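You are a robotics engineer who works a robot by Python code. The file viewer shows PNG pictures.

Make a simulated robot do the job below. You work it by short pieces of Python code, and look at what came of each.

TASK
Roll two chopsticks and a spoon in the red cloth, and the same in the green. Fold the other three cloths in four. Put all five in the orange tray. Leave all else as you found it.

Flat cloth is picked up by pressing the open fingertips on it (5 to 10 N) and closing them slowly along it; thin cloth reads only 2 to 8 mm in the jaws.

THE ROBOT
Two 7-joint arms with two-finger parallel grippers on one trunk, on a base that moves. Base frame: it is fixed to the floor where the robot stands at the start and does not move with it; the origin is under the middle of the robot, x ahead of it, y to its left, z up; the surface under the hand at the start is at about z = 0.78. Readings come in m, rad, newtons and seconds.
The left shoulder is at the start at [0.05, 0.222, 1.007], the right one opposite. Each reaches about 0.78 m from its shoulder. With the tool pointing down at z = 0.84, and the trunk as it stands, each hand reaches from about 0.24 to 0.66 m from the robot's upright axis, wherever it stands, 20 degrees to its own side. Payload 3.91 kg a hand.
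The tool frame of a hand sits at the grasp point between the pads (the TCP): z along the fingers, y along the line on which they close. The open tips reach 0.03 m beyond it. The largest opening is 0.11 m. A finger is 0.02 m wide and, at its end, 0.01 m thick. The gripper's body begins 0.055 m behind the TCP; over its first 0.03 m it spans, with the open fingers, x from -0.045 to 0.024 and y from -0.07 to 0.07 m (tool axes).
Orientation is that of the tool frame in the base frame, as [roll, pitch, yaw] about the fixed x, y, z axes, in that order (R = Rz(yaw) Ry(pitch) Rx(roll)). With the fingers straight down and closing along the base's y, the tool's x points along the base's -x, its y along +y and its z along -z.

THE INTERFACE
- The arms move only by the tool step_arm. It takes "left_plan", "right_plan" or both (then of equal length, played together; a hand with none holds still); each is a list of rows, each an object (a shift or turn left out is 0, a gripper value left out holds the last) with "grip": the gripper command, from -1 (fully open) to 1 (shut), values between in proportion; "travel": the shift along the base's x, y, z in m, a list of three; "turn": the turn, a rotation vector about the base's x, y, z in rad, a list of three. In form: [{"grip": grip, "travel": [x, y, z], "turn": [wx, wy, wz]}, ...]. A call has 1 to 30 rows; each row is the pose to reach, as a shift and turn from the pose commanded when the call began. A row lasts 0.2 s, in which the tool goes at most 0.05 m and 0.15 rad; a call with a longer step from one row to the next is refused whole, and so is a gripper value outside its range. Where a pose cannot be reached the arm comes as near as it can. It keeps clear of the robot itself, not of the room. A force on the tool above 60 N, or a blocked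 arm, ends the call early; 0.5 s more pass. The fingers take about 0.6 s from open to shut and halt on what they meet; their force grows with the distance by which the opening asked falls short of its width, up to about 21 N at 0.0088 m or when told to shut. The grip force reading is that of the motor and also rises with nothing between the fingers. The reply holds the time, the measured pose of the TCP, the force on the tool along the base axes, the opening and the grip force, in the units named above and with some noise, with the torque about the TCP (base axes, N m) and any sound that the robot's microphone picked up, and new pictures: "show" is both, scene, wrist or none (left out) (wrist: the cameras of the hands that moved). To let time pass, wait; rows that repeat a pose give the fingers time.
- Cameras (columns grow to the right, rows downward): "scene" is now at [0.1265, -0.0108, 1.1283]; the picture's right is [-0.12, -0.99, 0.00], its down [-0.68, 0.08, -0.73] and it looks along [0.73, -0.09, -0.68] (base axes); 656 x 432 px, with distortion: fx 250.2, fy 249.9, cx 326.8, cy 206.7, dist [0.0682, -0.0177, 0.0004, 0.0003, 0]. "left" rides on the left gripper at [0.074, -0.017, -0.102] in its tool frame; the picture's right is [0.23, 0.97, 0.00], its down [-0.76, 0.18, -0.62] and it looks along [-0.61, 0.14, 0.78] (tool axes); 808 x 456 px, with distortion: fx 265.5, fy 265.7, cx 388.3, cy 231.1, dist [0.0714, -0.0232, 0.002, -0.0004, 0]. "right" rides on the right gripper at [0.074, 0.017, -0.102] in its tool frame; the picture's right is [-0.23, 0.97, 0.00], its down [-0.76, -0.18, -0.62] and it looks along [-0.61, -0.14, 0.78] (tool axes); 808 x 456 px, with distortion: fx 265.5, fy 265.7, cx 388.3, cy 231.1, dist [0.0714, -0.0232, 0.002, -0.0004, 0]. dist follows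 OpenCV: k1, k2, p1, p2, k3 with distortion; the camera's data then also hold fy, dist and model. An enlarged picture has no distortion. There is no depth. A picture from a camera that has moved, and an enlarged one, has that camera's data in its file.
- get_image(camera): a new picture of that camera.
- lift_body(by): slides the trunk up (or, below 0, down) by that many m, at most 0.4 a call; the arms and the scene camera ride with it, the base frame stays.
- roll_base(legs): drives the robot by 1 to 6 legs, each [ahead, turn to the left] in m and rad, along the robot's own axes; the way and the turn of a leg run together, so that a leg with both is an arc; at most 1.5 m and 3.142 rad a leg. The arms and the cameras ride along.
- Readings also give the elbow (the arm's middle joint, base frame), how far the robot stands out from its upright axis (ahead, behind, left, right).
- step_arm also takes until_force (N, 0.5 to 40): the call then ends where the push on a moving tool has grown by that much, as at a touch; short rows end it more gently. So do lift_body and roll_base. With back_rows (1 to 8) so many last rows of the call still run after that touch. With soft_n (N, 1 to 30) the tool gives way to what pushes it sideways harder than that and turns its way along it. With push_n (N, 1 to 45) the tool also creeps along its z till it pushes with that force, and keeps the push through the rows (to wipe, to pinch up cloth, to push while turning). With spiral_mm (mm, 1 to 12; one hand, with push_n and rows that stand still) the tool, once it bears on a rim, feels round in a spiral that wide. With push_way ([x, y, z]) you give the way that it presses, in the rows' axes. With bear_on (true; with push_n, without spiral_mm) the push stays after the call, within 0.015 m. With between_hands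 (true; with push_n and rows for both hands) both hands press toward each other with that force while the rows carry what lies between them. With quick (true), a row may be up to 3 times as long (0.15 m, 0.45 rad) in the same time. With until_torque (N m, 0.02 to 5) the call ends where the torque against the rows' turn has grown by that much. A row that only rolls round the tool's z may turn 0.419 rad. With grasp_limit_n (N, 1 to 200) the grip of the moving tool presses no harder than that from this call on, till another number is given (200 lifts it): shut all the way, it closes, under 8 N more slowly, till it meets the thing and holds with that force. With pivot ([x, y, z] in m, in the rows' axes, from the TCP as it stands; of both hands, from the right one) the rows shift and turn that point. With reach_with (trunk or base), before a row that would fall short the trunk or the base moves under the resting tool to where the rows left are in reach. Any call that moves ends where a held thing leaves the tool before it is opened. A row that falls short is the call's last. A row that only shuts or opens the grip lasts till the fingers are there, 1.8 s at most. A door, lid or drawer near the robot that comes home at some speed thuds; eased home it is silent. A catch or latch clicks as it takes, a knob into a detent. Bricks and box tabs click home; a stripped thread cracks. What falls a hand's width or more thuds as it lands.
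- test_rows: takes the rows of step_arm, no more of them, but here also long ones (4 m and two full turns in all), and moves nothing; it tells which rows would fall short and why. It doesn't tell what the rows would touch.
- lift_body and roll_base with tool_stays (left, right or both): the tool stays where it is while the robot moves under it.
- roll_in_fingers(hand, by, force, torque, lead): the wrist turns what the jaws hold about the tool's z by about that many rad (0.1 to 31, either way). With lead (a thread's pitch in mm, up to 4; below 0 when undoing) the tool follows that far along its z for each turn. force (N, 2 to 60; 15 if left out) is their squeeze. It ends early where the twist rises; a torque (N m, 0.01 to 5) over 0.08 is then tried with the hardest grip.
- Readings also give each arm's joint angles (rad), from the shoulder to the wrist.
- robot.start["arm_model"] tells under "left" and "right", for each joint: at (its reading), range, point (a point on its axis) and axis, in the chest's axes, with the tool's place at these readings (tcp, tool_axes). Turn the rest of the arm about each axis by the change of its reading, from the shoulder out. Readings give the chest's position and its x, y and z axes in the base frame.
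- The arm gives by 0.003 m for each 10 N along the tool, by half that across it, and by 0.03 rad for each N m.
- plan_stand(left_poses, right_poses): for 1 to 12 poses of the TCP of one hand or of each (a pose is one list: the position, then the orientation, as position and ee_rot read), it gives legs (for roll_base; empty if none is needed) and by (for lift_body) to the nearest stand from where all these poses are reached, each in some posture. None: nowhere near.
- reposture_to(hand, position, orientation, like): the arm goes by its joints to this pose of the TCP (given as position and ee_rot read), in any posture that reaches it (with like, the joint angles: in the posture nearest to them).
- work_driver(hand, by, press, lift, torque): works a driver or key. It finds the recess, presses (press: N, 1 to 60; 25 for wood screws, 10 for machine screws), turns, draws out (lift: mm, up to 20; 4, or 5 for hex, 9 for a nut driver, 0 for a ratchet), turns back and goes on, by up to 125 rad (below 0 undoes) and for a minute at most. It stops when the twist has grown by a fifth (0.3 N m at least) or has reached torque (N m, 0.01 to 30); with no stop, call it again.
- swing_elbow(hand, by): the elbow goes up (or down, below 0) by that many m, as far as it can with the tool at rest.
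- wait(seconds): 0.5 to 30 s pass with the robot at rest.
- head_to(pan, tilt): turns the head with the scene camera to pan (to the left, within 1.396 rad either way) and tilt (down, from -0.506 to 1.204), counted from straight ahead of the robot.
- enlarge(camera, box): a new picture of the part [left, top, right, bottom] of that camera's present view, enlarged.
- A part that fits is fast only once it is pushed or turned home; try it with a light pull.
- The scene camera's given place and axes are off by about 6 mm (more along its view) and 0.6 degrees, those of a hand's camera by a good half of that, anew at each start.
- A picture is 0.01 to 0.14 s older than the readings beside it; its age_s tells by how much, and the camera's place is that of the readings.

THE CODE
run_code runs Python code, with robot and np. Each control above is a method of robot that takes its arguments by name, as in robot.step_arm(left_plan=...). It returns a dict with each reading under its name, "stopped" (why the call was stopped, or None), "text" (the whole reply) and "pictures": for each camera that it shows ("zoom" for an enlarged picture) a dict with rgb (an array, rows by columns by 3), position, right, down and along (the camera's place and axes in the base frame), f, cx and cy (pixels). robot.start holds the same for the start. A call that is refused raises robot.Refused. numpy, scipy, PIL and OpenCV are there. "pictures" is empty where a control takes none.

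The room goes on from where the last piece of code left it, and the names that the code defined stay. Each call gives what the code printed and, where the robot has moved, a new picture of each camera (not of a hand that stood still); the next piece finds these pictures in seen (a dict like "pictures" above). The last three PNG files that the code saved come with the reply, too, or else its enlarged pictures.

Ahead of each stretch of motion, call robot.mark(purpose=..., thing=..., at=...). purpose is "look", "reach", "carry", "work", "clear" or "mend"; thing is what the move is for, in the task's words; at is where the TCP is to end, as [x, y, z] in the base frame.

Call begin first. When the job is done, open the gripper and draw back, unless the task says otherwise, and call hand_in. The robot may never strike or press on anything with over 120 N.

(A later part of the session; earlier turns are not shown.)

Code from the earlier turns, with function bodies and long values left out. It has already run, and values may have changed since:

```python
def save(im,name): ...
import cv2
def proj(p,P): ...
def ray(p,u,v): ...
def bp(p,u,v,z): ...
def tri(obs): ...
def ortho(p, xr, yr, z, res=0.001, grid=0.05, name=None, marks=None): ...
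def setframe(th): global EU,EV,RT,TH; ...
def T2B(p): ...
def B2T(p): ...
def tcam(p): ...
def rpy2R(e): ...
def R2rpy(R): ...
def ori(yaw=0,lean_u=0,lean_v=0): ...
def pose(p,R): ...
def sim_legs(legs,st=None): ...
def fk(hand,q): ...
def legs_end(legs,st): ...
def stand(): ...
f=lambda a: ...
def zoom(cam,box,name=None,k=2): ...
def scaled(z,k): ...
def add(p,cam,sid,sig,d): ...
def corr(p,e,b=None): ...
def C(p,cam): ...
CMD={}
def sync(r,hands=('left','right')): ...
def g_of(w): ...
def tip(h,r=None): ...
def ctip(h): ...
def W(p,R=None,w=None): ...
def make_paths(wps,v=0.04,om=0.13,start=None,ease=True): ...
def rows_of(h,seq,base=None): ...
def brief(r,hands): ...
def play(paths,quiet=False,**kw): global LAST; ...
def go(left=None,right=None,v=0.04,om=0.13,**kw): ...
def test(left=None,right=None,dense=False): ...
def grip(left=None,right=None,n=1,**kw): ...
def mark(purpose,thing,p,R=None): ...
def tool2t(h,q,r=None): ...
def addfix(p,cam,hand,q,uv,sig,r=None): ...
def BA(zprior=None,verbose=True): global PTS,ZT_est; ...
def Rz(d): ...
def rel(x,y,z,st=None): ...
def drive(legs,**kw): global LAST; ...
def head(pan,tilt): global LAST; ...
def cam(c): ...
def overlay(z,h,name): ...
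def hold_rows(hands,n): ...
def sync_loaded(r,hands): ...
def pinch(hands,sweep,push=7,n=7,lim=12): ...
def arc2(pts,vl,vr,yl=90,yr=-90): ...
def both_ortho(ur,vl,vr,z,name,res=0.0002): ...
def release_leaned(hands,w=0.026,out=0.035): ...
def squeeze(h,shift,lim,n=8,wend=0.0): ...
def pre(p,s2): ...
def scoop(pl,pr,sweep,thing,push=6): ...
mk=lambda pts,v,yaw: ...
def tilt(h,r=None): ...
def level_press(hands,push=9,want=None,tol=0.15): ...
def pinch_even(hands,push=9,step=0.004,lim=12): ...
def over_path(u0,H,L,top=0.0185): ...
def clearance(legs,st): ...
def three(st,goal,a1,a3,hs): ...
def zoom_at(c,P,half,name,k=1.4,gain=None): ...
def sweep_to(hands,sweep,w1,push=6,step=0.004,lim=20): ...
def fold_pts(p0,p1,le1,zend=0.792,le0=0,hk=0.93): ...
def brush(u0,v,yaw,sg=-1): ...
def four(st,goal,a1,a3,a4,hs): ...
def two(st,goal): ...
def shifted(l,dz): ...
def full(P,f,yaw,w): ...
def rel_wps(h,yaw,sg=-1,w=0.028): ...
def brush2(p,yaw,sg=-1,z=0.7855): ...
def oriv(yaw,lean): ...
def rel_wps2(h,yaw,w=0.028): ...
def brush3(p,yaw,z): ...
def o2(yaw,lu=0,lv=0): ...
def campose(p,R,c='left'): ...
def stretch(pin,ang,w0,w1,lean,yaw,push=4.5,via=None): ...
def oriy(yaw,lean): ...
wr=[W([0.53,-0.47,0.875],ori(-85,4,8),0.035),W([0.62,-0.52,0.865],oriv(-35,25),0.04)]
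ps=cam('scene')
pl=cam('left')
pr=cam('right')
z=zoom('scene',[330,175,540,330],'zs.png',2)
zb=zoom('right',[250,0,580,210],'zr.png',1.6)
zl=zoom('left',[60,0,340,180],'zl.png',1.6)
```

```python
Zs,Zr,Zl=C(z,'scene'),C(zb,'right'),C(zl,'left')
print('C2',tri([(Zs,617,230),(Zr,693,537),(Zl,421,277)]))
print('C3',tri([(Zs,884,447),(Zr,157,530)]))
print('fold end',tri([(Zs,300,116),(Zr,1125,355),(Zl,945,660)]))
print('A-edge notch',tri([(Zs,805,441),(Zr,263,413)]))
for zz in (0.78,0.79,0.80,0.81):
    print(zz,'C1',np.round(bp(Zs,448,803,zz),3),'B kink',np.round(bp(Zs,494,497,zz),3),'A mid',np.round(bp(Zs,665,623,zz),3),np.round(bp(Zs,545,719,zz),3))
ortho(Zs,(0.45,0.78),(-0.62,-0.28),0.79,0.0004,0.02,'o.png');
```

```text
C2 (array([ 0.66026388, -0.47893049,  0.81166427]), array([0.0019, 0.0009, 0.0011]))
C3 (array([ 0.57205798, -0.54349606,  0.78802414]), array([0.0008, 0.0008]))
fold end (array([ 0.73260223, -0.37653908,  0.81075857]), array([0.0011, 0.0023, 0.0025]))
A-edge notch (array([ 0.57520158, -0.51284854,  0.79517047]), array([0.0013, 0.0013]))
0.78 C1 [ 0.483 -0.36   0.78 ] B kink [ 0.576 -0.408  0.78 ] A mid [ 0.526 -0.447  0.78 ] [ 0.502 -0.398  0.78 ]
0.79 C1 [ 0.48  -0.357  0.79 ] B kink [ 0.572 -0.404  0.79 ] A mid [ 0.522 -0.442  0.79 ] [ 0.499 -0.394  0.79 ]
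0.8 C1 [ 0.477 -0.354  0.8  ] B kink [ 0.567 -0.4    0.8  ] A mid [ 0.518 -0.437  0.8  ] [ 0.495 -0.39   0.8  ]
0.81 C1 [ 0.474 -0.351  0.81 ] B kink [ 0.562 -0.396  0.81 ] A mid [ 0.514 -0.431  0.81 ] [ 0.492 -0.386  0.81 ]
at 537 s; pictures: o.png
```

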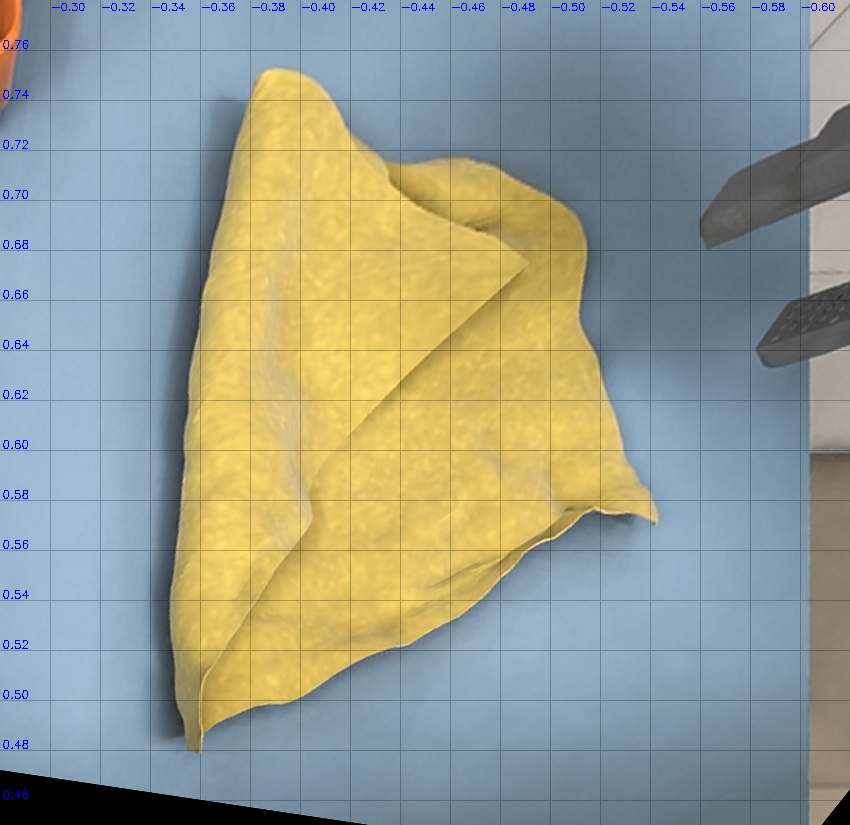

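```python
from scipy.ndimage import gaussian_filter, uniform_filter
def sweep_stereo(ps,ur,vr,zs,res=0.0006,win=21,ch=0):
    sc=[]
    for zz in zs:
        ims=[ortho(p,ur,vr,zz,res,0).astype(float) for p in ps]
        ms=[(im.sum(2)>0) for im in ims]
        gs=[im[...,0]+im[...,1] for im in ims]; gs=[gaussian_filter(g,1.2)-gaussian_filter(g,6) for g in gs]
        s=0;n=0
        for i in range(len(gs)):
            for j in range(i+1,len(gs)):
                a,b=gs[i],gs[j]; m=uniform_filter((ms[i]&ms[j]).astype(float),win+10)>0.999
                c=uniform_filter(a*b,win)/np.sqrt(uniform_filter(a*a,win)*uniform_filter(b*b,win)+1e-6)
                s=s+np.where(m,c,0); n=n+m
        sc.append(s/np.maximum(n,1))
    sc=np.array(sc); sc=gaussian_filter(sc,(0.7,2,2)); return np.array(zs)[sc.argmax(0)],sc.max(0)
zs=np.arange(0.778,0.83,0.001); ur=(0.54,0.76); vr=(-0.56,-0.34)
H,S=sweep_stereo([Zs,Zr,Zl],ur,vr,zs)
hm=cv2.applyColorMap(np.uint8((H-0.778)/0.052*255),cv2.COLORMAP_JET)[...,::-1].copy(); hm[S<0.3]=0
o=ortho(Zr,ur,vr,0.80,0.0006,0.02)
save(cv2.resize(np.hstack([hm,o]),None,fx=1.8,fy=1.8),'h.png')
print('      '+' '.join('%6.2f'%v for v in np.arange(-0.36,-0.55,-0.01)))
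for u in np.arange(0.74,0.55,-0.01):
    print('%.2f  '%u+' '.join(('%6.0f'%((H[int((ur[1]-u)/0.0006),int((vr[1]-v)/0.0006)]-0.78)*1000) if S[int((ur[1]-u)/0.0006),int((vr[1]-v)/0.0006)]>0.3 else '     .') for v in np.arange(-0.36,-0.55,-0.01)))
def edge3d(pa,A,pb,B,zs=np.arange(0.775,0.84,0.0005)):
    out=[]
    for a in A:
        best=None
        for zz in zs:
            X=bp(pa,*a,zz); q=np.array([bp(pb,*b,zz) for b in B])
            d=min(np.linalg.norm(X-(q[i]+np.clip((X-q[i])@(q[i+1]-q[i])/((q[i+1]-q[i])**2).sum(),0,1)*(q[i+1]-q[i]))) for i in range(len(q)-1))
            if best is None or d<best[0]: best=(d,X)
        out.append(best[1]); print(a,np.round(best[1],4),round(best[0],4))
    return np.array(out)
EB=edge3d(Zr,[(693,537),(690,440),(676,360),(663,275),(648,210),(638,120),(633,40)],Zl,[(421,277),(450,240),(478,213),(520,187),(570,155),(620,118),(655,92),(690,45),(718,0)])
```

```text
-0.36  -0.37  -0.38  -0.39  -0.40  -0.41  -0.42  -0.43  -0.44  -0.45  -0.46  -0.47  -0.48  -0.49  -0.50  -0.51  -0.52  -0.53  -0.54  -0.55
0.74       4     32     34     34     29     21     11      3      2      1      .      2     29     17      9     25     46      0     -1      .
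0.73      17     29     36     34     31     32      9      9      4      .      .      .      .     44      1     27      .      1      .     39
0.72       4     25     26     34     30      .      7      8     14     11     16     15     12      7     36     33      1      .      5     -2
0.71      22     22     23      .     32     23     11      .     14     10      9     13     13     15     45     40     39      1      7     47
0.70      22     22     32      .      .      .     23     19     16     15     17     16     14     28     48     15      8     -1      .     34
0.69      21     21     29     29     43      .      .     19     16     16     17     17     21      .      .     24     39     25      5      .
0.68      20     20     29     49      .     45     18      .     21     19     19     25      .      .      .     29      .      .     12     28
0.67      21     20      .      5      .     17     18      .     47     24     24     26     27     42     22     21     36      .     40      .
0.66      23     21     38      .      .     17      .      .     25      .     30     29     28      .     15     12     13     44      2     36
0.65      24     12     40     22      .      .      .      .     22     24     28     28     27     14     17      5     49      6     38      9
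0.64      22     10     35      .     14     14      .      .     15     19     22      0      .     30     20      8     41     10     18     11
0.63      22      4     38     47      9      9      .      9     11     16     17      .     41     34     36     12      .     11      .      4
0.62      25      3      .     16      .      .      5      6      8     49      .     36     41      .      .      .      6      6      6     -2
0.61       .      .      .      .      .      .      5      6     -1      1      .     36      5      6      5      7      8      7      6      1
0.60       .      .      .      .      .      .      .     -2      .      .      .      8      7     20     33      8      8      6      5      4
0.59       .      .      .      .      .      .      .      .      .      .     41      7      9     34      9      8      7      5      5      7
0.58       .      .      .      .      .      .      .      .      .      6      8      8      9      3      9     25     10     11     10     10
0.57       .      .      .      .      .      .      .      .      .      .     14     -2     20     20     21     49     11     11     11     11
0.56       .      .      .      .      .      .      .      .      .      .      .     40     19     43     26     20      7      2     26     -2
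(693, 537) [ 0.6604 -0.4794  0.813 ] 0.0002
(690, 440) [ 0.6474 -0.4645  0.8095] 0.0002
(676, 360) [ 0.6386 -0.453   0.8005] 0.0002
(663, 275) [ 0.6287 -0.4412  0.793 ] 0.0
(648, 210) [ 0.6206 -0.433   0.787 ] 0.0001
(638, 120) [ 0.6093 -0.4224  0.7845] 0.0002
(633, 40) [ 0.5993 -0.4149  0.7865] 0.0079
at 537 s; pictures: h.png
```

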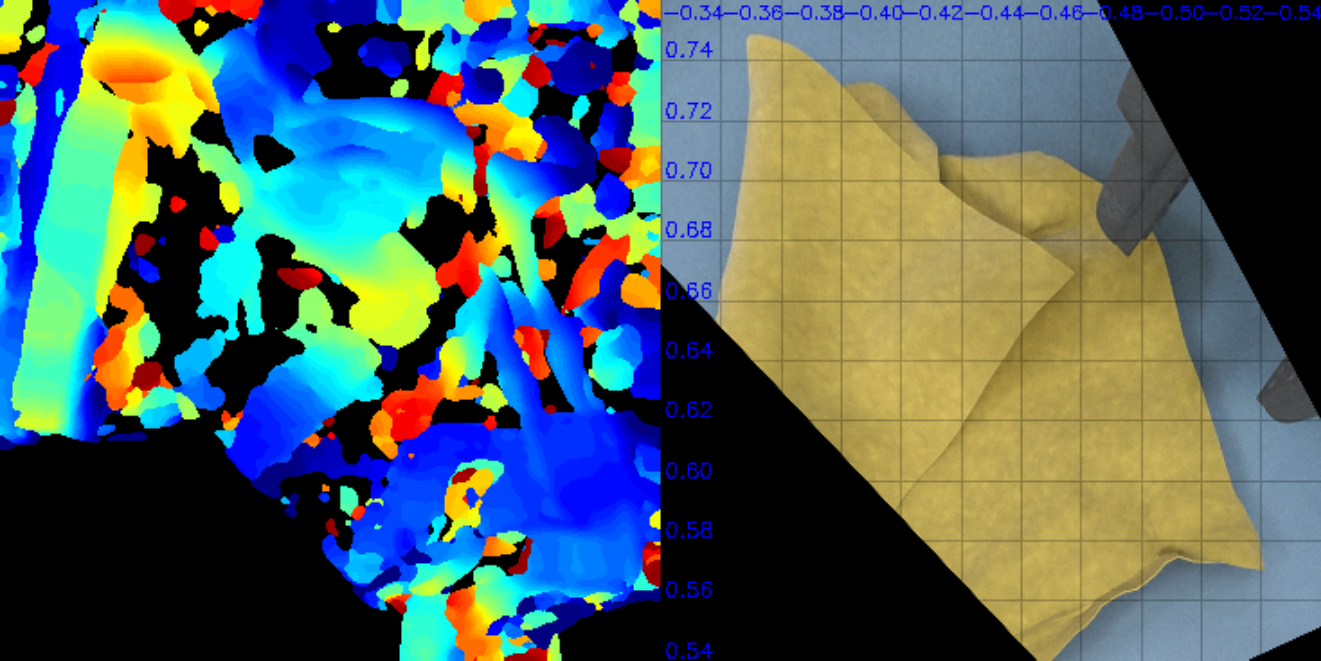

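```python
yawf=-45; nf=np.array([np.sin(np.radians(45)),np.cos(np.radians(45)),0]); Rf=oriv(yawf,45)
yf=(RT.T@Rf)[:,1]; print(yf,(RT.T@Rf)[:,2])
E=np.array([0.643,-0.459,0]); w=0.036
def Lc(d,zz,w): return E+nf*d+[0,0,zz]+yf*w/2
rw=[W(Lc(-0.018,0.818,w),Rf,w),W(Lc(-0.014,0.797,w))]
lw=[W([0.58,-0.13,0.91],ori(60),0.046),W([0.51,-0.08,0.90],ori(110))]
mark('mend','yellow cloth',rw[-1][0],Rf)
if test(left=lw,right=rw):
    go(left=lw,right=rw,v=[0.04,0.03])
    zb=zoom('right',[250,60,580,270],'zr.png',1.4); z=zoom('scene',[370,175,540,290],'zs.png',1.6)
```

```text
[0.5        0.5        0.70710678] [ 0.5         0.5        -0.70710678]
left hand would fall short: row 2 (row 2: joint 4 at its end (1 is at the shoulder); short by 0.011 m and 0.105 rad; the last pose is in reach with the trunk moved by -0.1 m; with reach_with the robot looks for a place from which the rows are in reach)
at 537 s; pictures: scene
```

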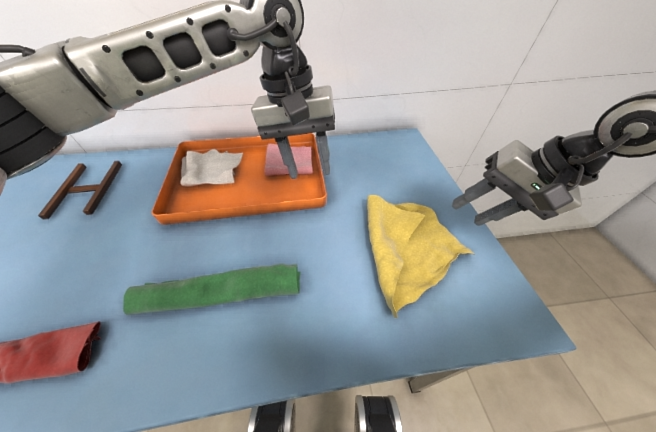

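```python
lw=[W([0.61,-0.13,0.905],ori(60),0.046),W([0.555,-0.07,0.885],ori(110))]
if test(left=lw,right=rw):
    go(left=lw,right=rw,v=[0.04,0.03])
    zb=zoom('right',[250,60,580,270],'zr.png',1.4); z=zoom('scene',[370,175,540,290],'zs.png',1.6)
```

```text
every row is in reach
left tip [ 0.5543 -0.0704  0.8855] F [ 1.  -0.3  0.1] open 0.0473 gf 0.0 q [ 1.46  1.   -1.44  2.42 -1.59  1.64  0.34]
right tip [ 0.64   -0.4598  0.8072] F [ 1.7 -0.7  2.7] open 0.0358 gf 0.1 q [ 1.62  1.23 -2.15  2.05 -1.68  0.32 -1.75]
  | left joints allow a turn about the tool's z of: [3.316, -2.618] / right joints allow a turn about the tool's z of: [4.712, -1.396]
at 541 s; pictures: scene, right, left, zr.png, zs.png
```

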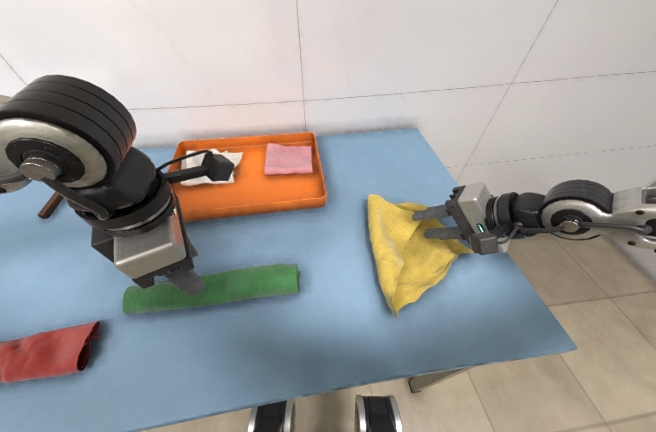

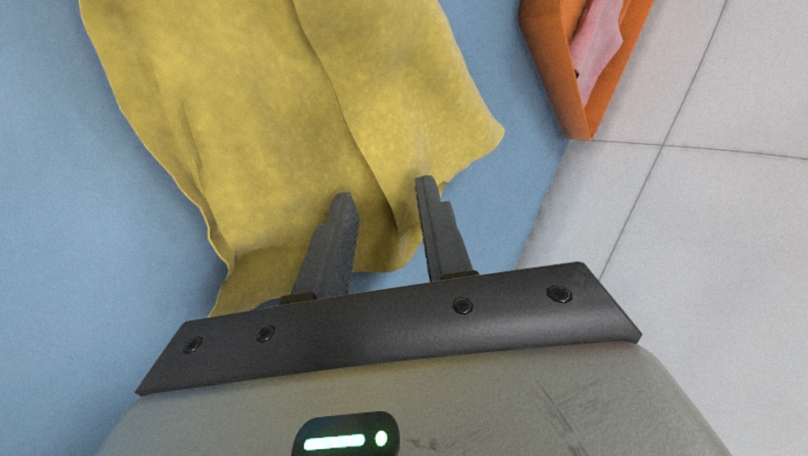

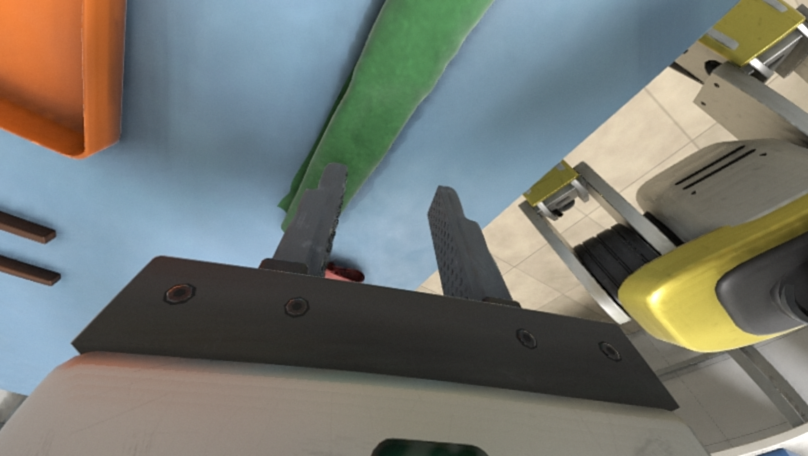

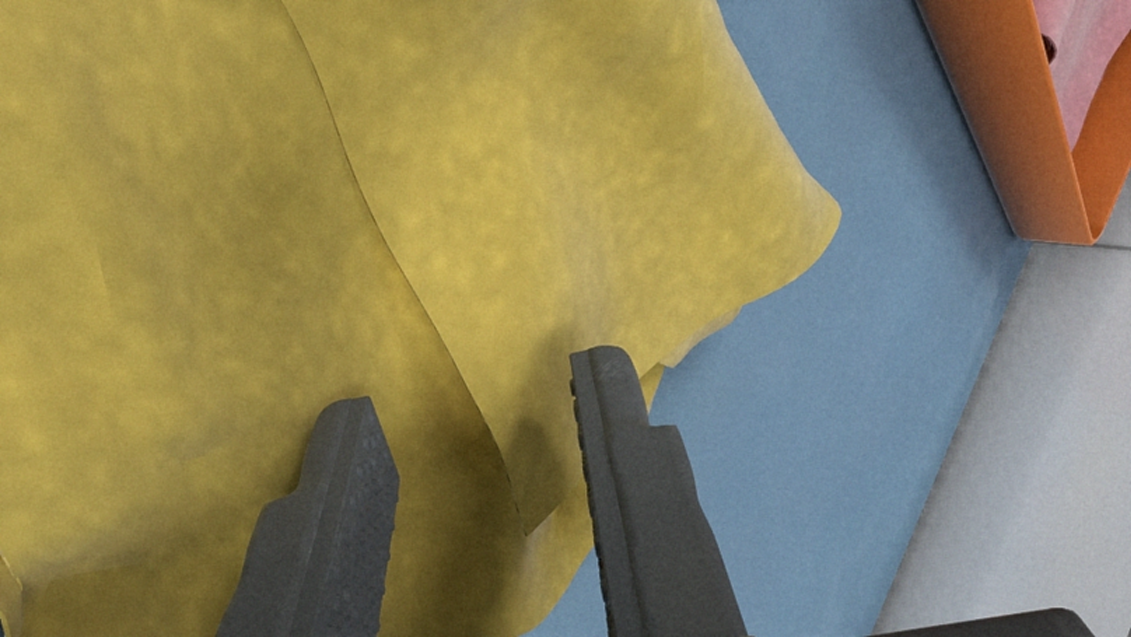

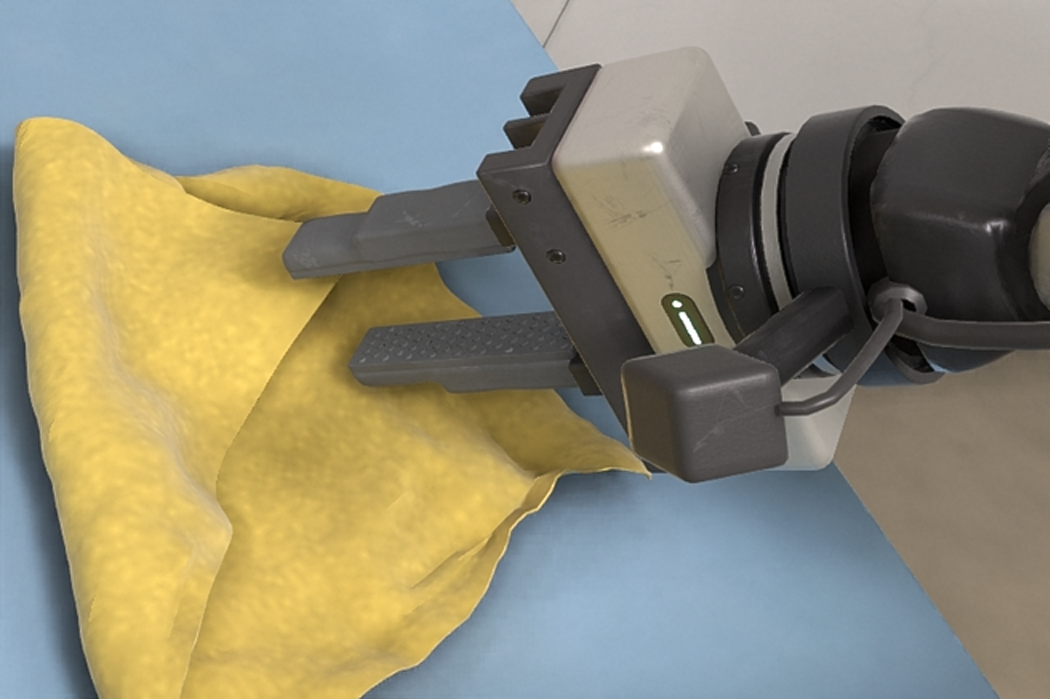

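```python
E2=E+np.array([0.002,-0.002,0])
def Lc2(d,zz,w): return E2+nf*d+[0,0,zz]+yf*w/2
rw=[W(Lc2(0.011,0.797,0.036)),W(Lc2(0.014,0.803,0.016),None,0.016)]
mark('mend','yellow cloth',Lc2(0.014,0.807,0.002),Rf)
go(right=rw,v=[0.013,0.008],quiet=True)
go(right=[W(Lc2(0.014,0.807,0.002),None,0.0)],v=0.005,grasp_limit_n=12,quiet=True)
r=grip(right=0.0,n=2,grasp_limit_n=12)
zb=zoom('right',[250,60,580,270],'zr.png',1.4); z=zoom('scene',[370,175,540,290],'zs.png',1.6)
```

```text
right tip [ 0.6539 -0.45    0.8056] F [ 1.5 -0.4  1. ] open 0.0 gf 0.1 q [ 1.6   1.18 -2.12  2.02 -1.72  0.31 -1.68]
  | right joints allow a turn about the tool's z of: [4.712, -1.571]
at 544 s; pictures: scene, right, zr.png, zs.png
```

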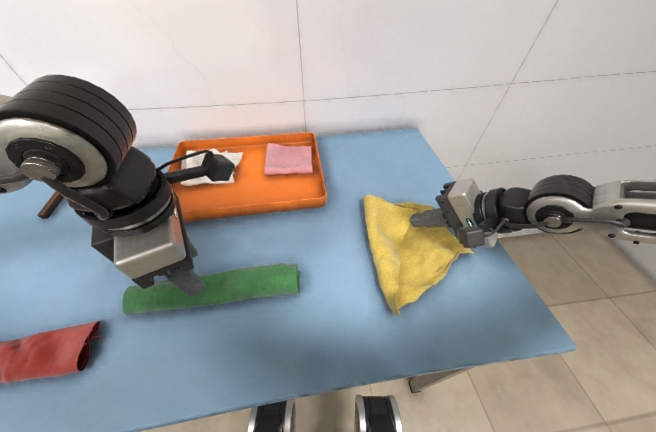

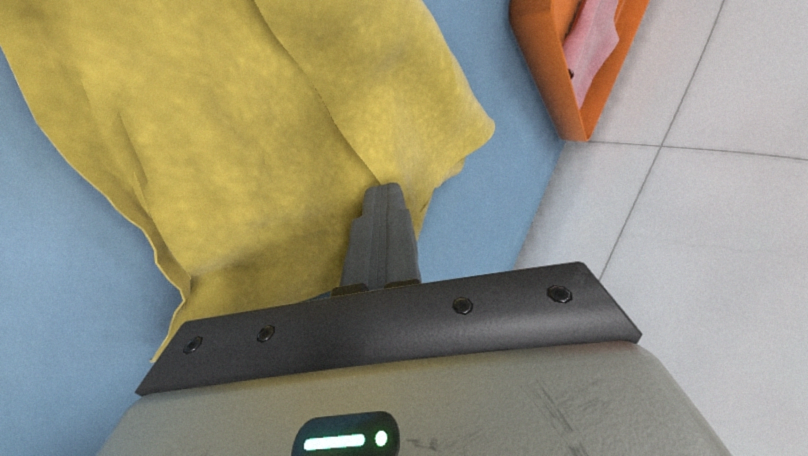

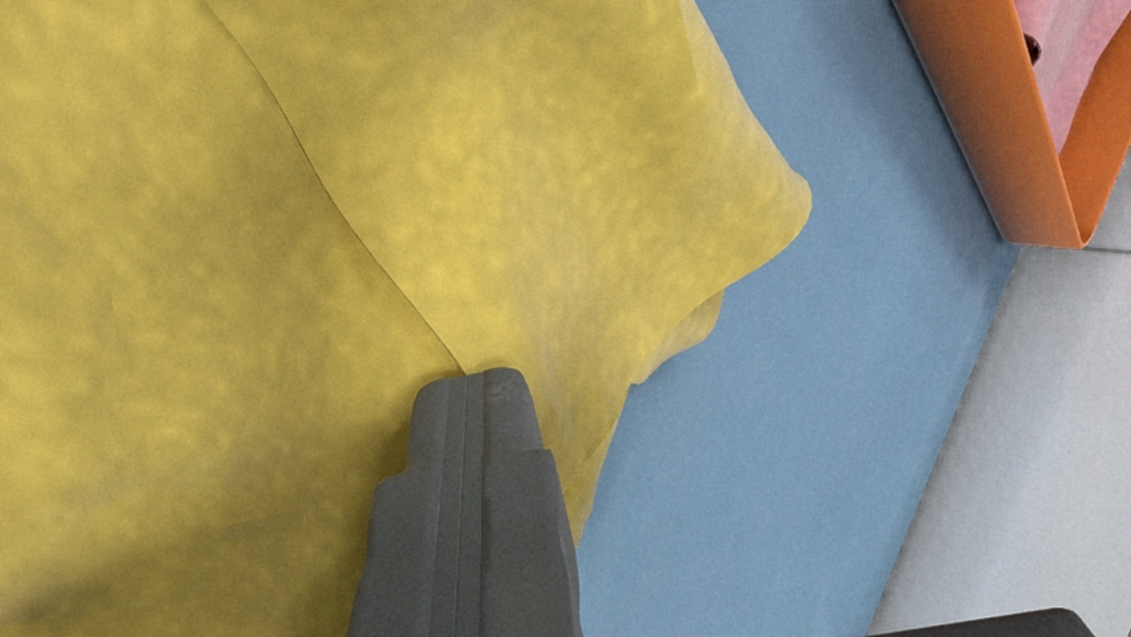

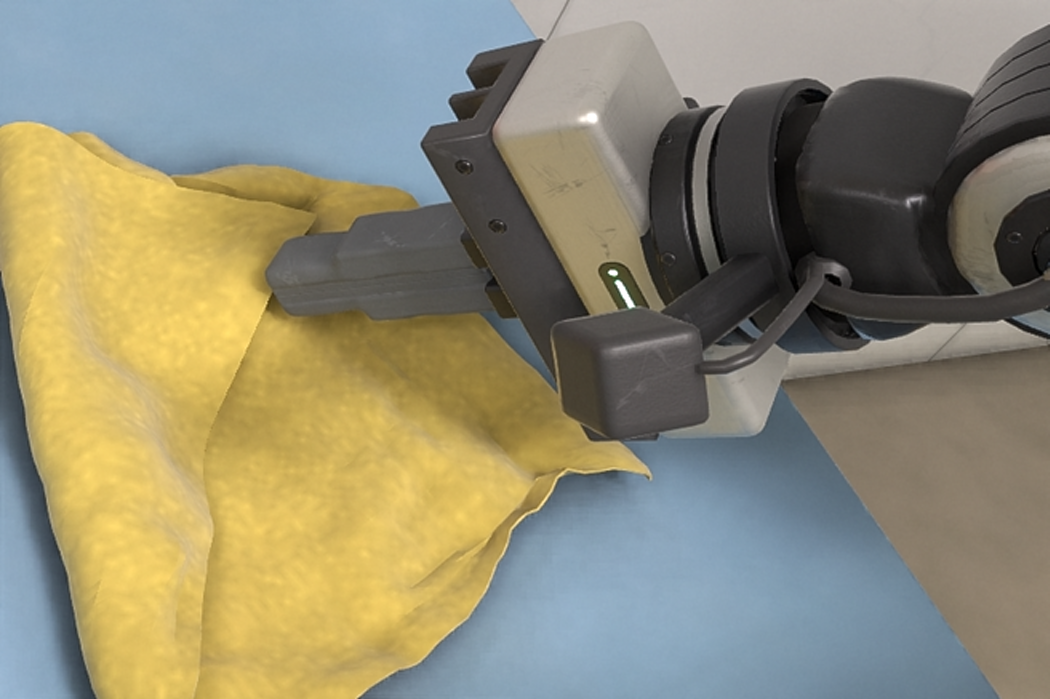

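```python
c1=np.array([0.482,-0.358]); 
def arc(a,r,zz): return np.array([c1[0]+r*np.cos(np.radians(a)),c1[1]+r*np.sin(np.radians(a)),zz])
rw=[W(arc(-34,0.182,0.801),oriv(-38,22)),W(arc(-32,0.177,0.7875),oriv(-30,5))]+[W(arc(a,0.175,0.786),oriv(min(a*0.8,12),3)) for a in (-20,-8,4,16)]
mark('mend','yellow cloth',rw[-1][0])
if test(right=rw):
    go(right=rw,v=[0.02,0.012,0.02,0.022,0.022,0.022])
    z=zoom('scene',[290,165,540,330],'zs.png',1.6)
```

```text
every row is in reach
right tip [ 0.6483 -0.3094  0.7839] F [3.  0.5 1.2] open 0.0 gf 0.0 q [ 1.66  0.32 -2.02  1.66 -1.48  1.11 -2.21]
  | right joints allow a turn about the tool's z of: [5.411, -0.698]
at 547 s; pictures: scene, right, zs.png
```

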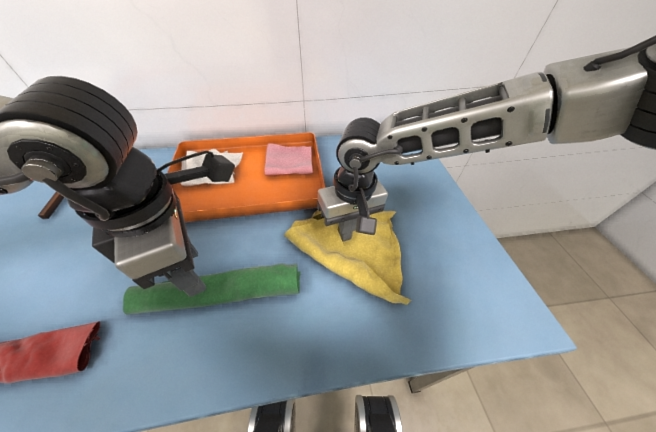

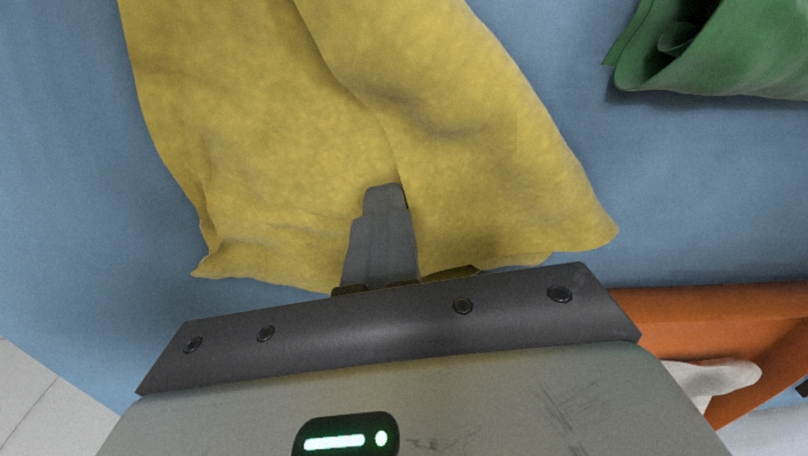

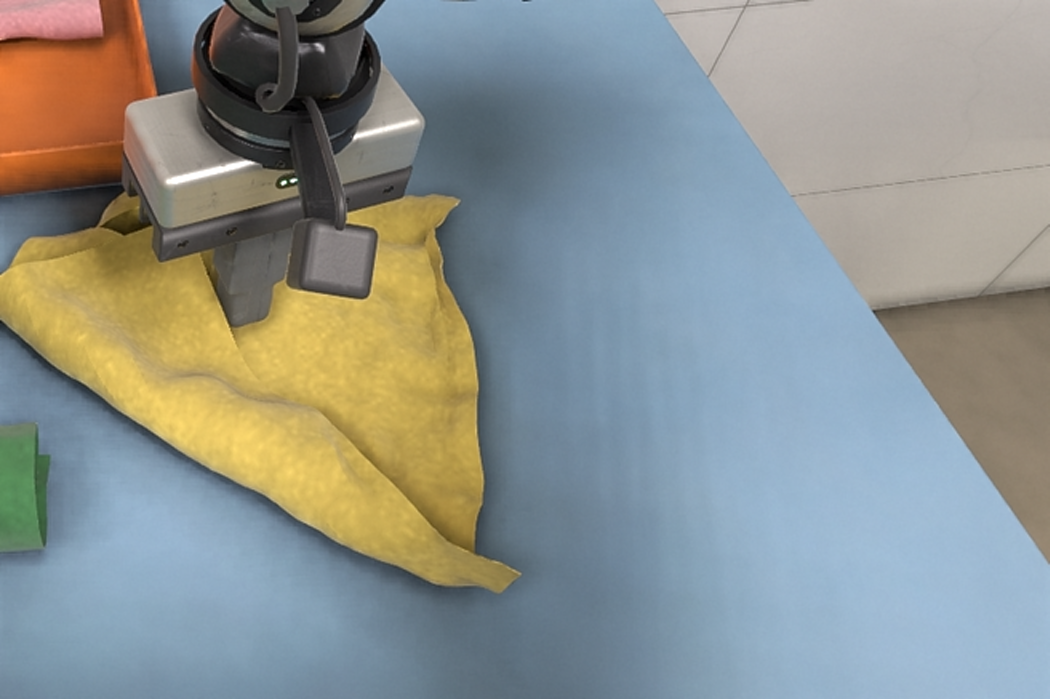

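```python
z=zoom('scene',[270,185,440,320],'zs.png',2); Zs=C(z,'scene')
zb=zoom('right',[100,0,660,316],'zr.png',1.6); Zr=C(zb,'right')
a=ortho(Zs,(0.46,0.78),(-0.48,-0.16),0.788,0.0005,0.02); b=ortho(Zr,(0.46,0.78),(-0.48,-0.16),0.788,0.0005,0.02)
save(np.hstack([a,b]),'o.png')
```

```text
at 547 s; pictures: zs.png, zr.png, o.png
```

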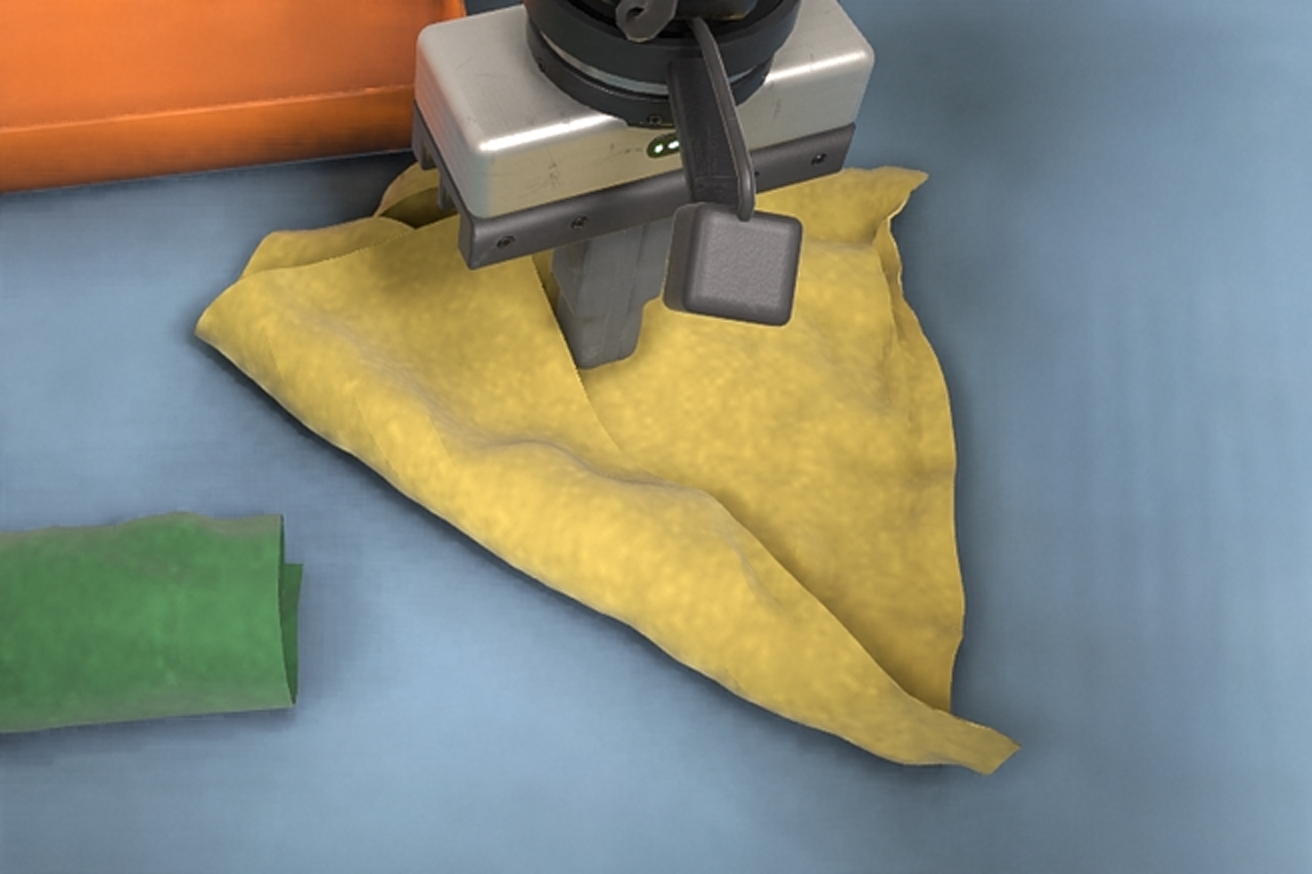

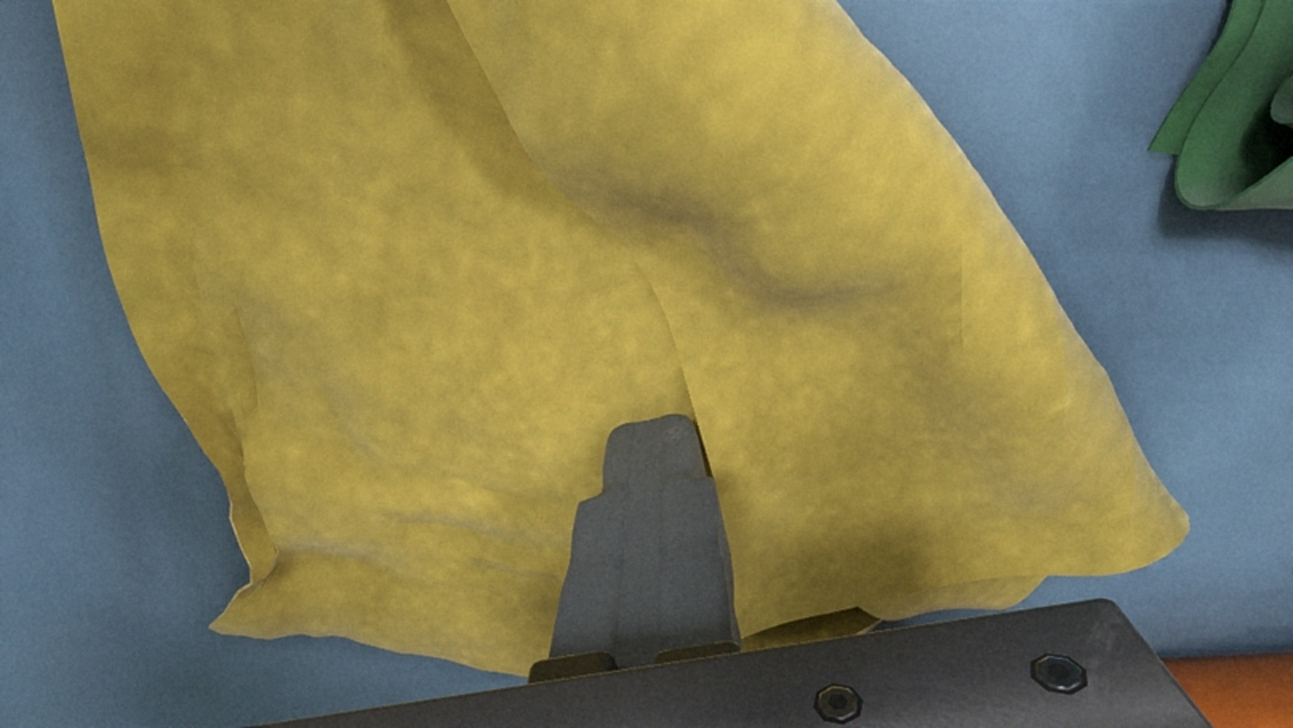

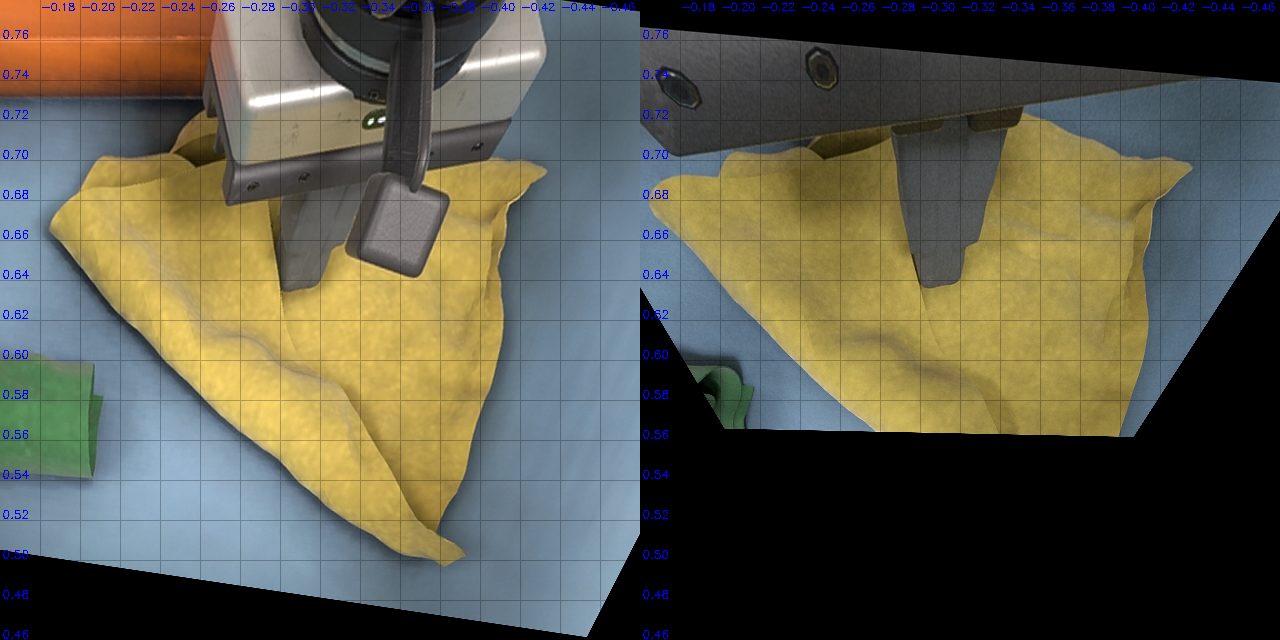

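```python
def pin_pose(P,yaw,w,dh):
    lean=np.degrees(np.arcsin(dh/(w+0.02))); R=oriv(yaw,lean); y=(RT.T@R)[:,1]
    return np.array(P)+y*(w/2+0.01),R
t=tip('right'); P0=np.array([t[0]+0.003,t[1]-0.011,0.0])
c_,R_=pin_pose(P0+[0,0,0.789],27,0.0,0.0035)
P1=np.array([0.620,-0.440,0])
cE,RE=pin_pose(P1+[0,0,0.783],-30,0.108,0.006)
mark('mend','yellow cloth',cE,RE)
print(test(right=[W(c_,R_),W(cE,RE)]))
go(right=[W(t+[0,0,0.007],oriv(16,6)),W(c_,R_),W(c_-[0,0,0.004])],v=0.008,quiet=True)
r=play(hold_rows(['right'],3),push_n=5); sync_loaded(r,['right'])
R=RT.T@CMD['right'][1]; Pa=ctip('right')-R[:,1]*0.01; print(Pa)
N=22; seq=[]
for k in range(1,N+1):
    s=min(1,k/16); s2=np.clip((k-4)/(N-5),0,1)
    P=Pa+(np.array([P1[0],P1[1],Pa[2]])-Pa)*s; w=0.108*s2
    c,Rk=pin_pose(P,27-57*s,w,0.0035+0.0025*s2)
    seq.append((T2B(c)-0.03*Rk[:,2],Rk,g_of(w)))
r=play({'right':seq},push_n=5,grasp_limit_n=200); sync_loaded(r,['right'])
z=zoom('scene',[290,165,540,330],'zs.png',1.6)
```

```text
every row is in reach
True
right tip [ 0.6451 -0.3112  0.7827] F [ 2.1 -0.1  3.9] open 0.0 gf 0.0 q [ 1.6   0.4  -1.97  1.63 -1.41  1.08 -2.6 ]
  | right joints allow a turn about the tool's z of: [5.934, -0.349]
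[ 0.64961121 -0.32000034  0.77974019]
right tip [ 0.6515 -0.384   0.7832] F [ 2.3 -1.2  3.9] open 0.1058 gf 0.2 q [ 1.67  0.52 -2.05  1.73 -1.55  1.1  -1.58]
  | right joints allow a turn about the tool's z of: [4.538, -1.396]
at 554 s; pictures: scene, right, zs.png
```

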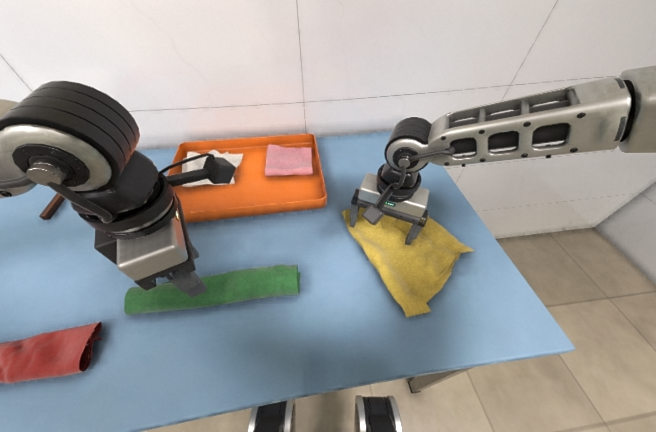

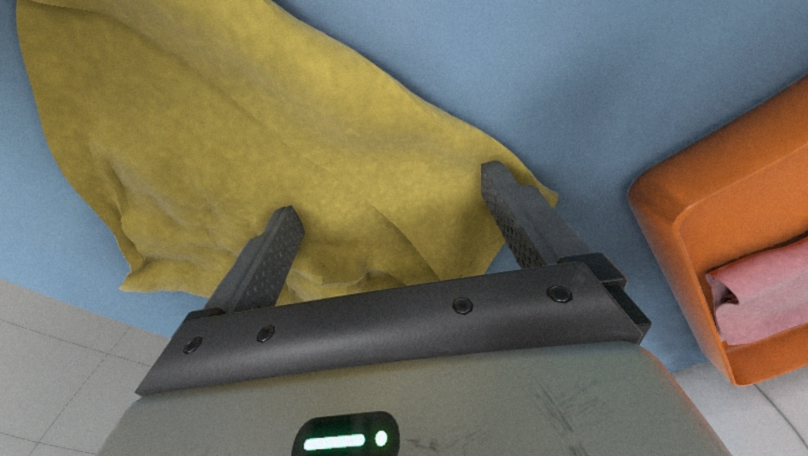

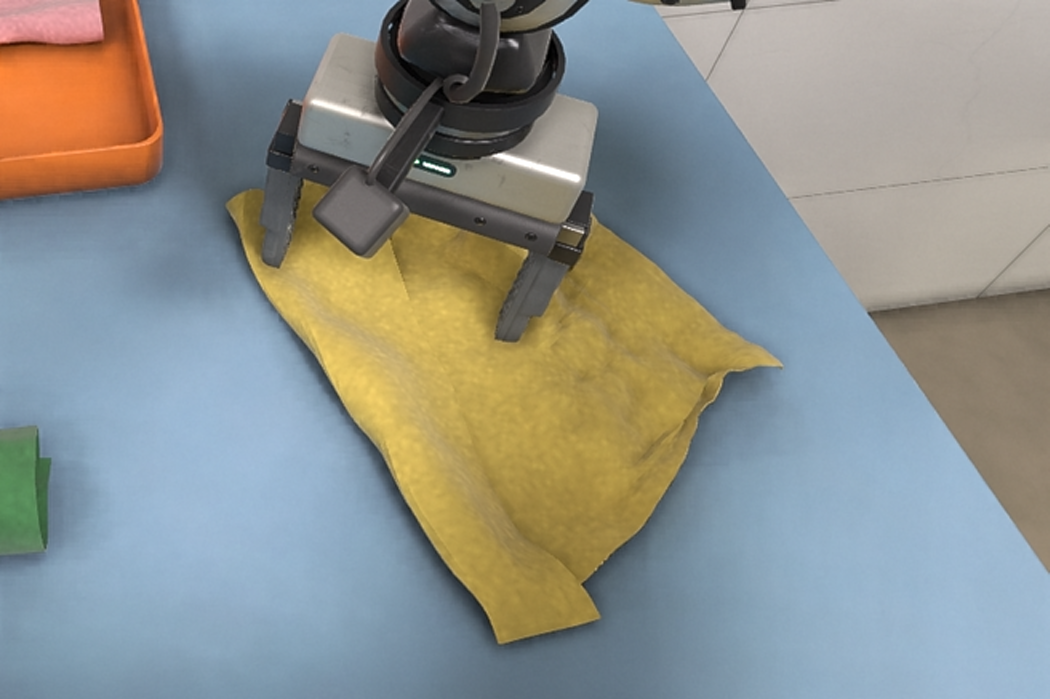

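```python
z=zoom('scene',[325,190,495,330],'zs.png',2); Zs=C(z,'scene')
zb=zoom('right',[0,0,600,330],'zr.png',1.6); Zr=C(zb,'right')
pl=cam('left')
a=ortho(Zs,(0.46,0.78),(-0.58,-0.26),0.788,0.0005,0.02); b=ortho(Zr,(0.46,0.78),(-0.58,-0.26),0.788,0.0005,0.02)
save(np.hstack([a,b]),'o.png')
```

```text
at 554 s; pictures: zs.png, zr.png, o.png
```

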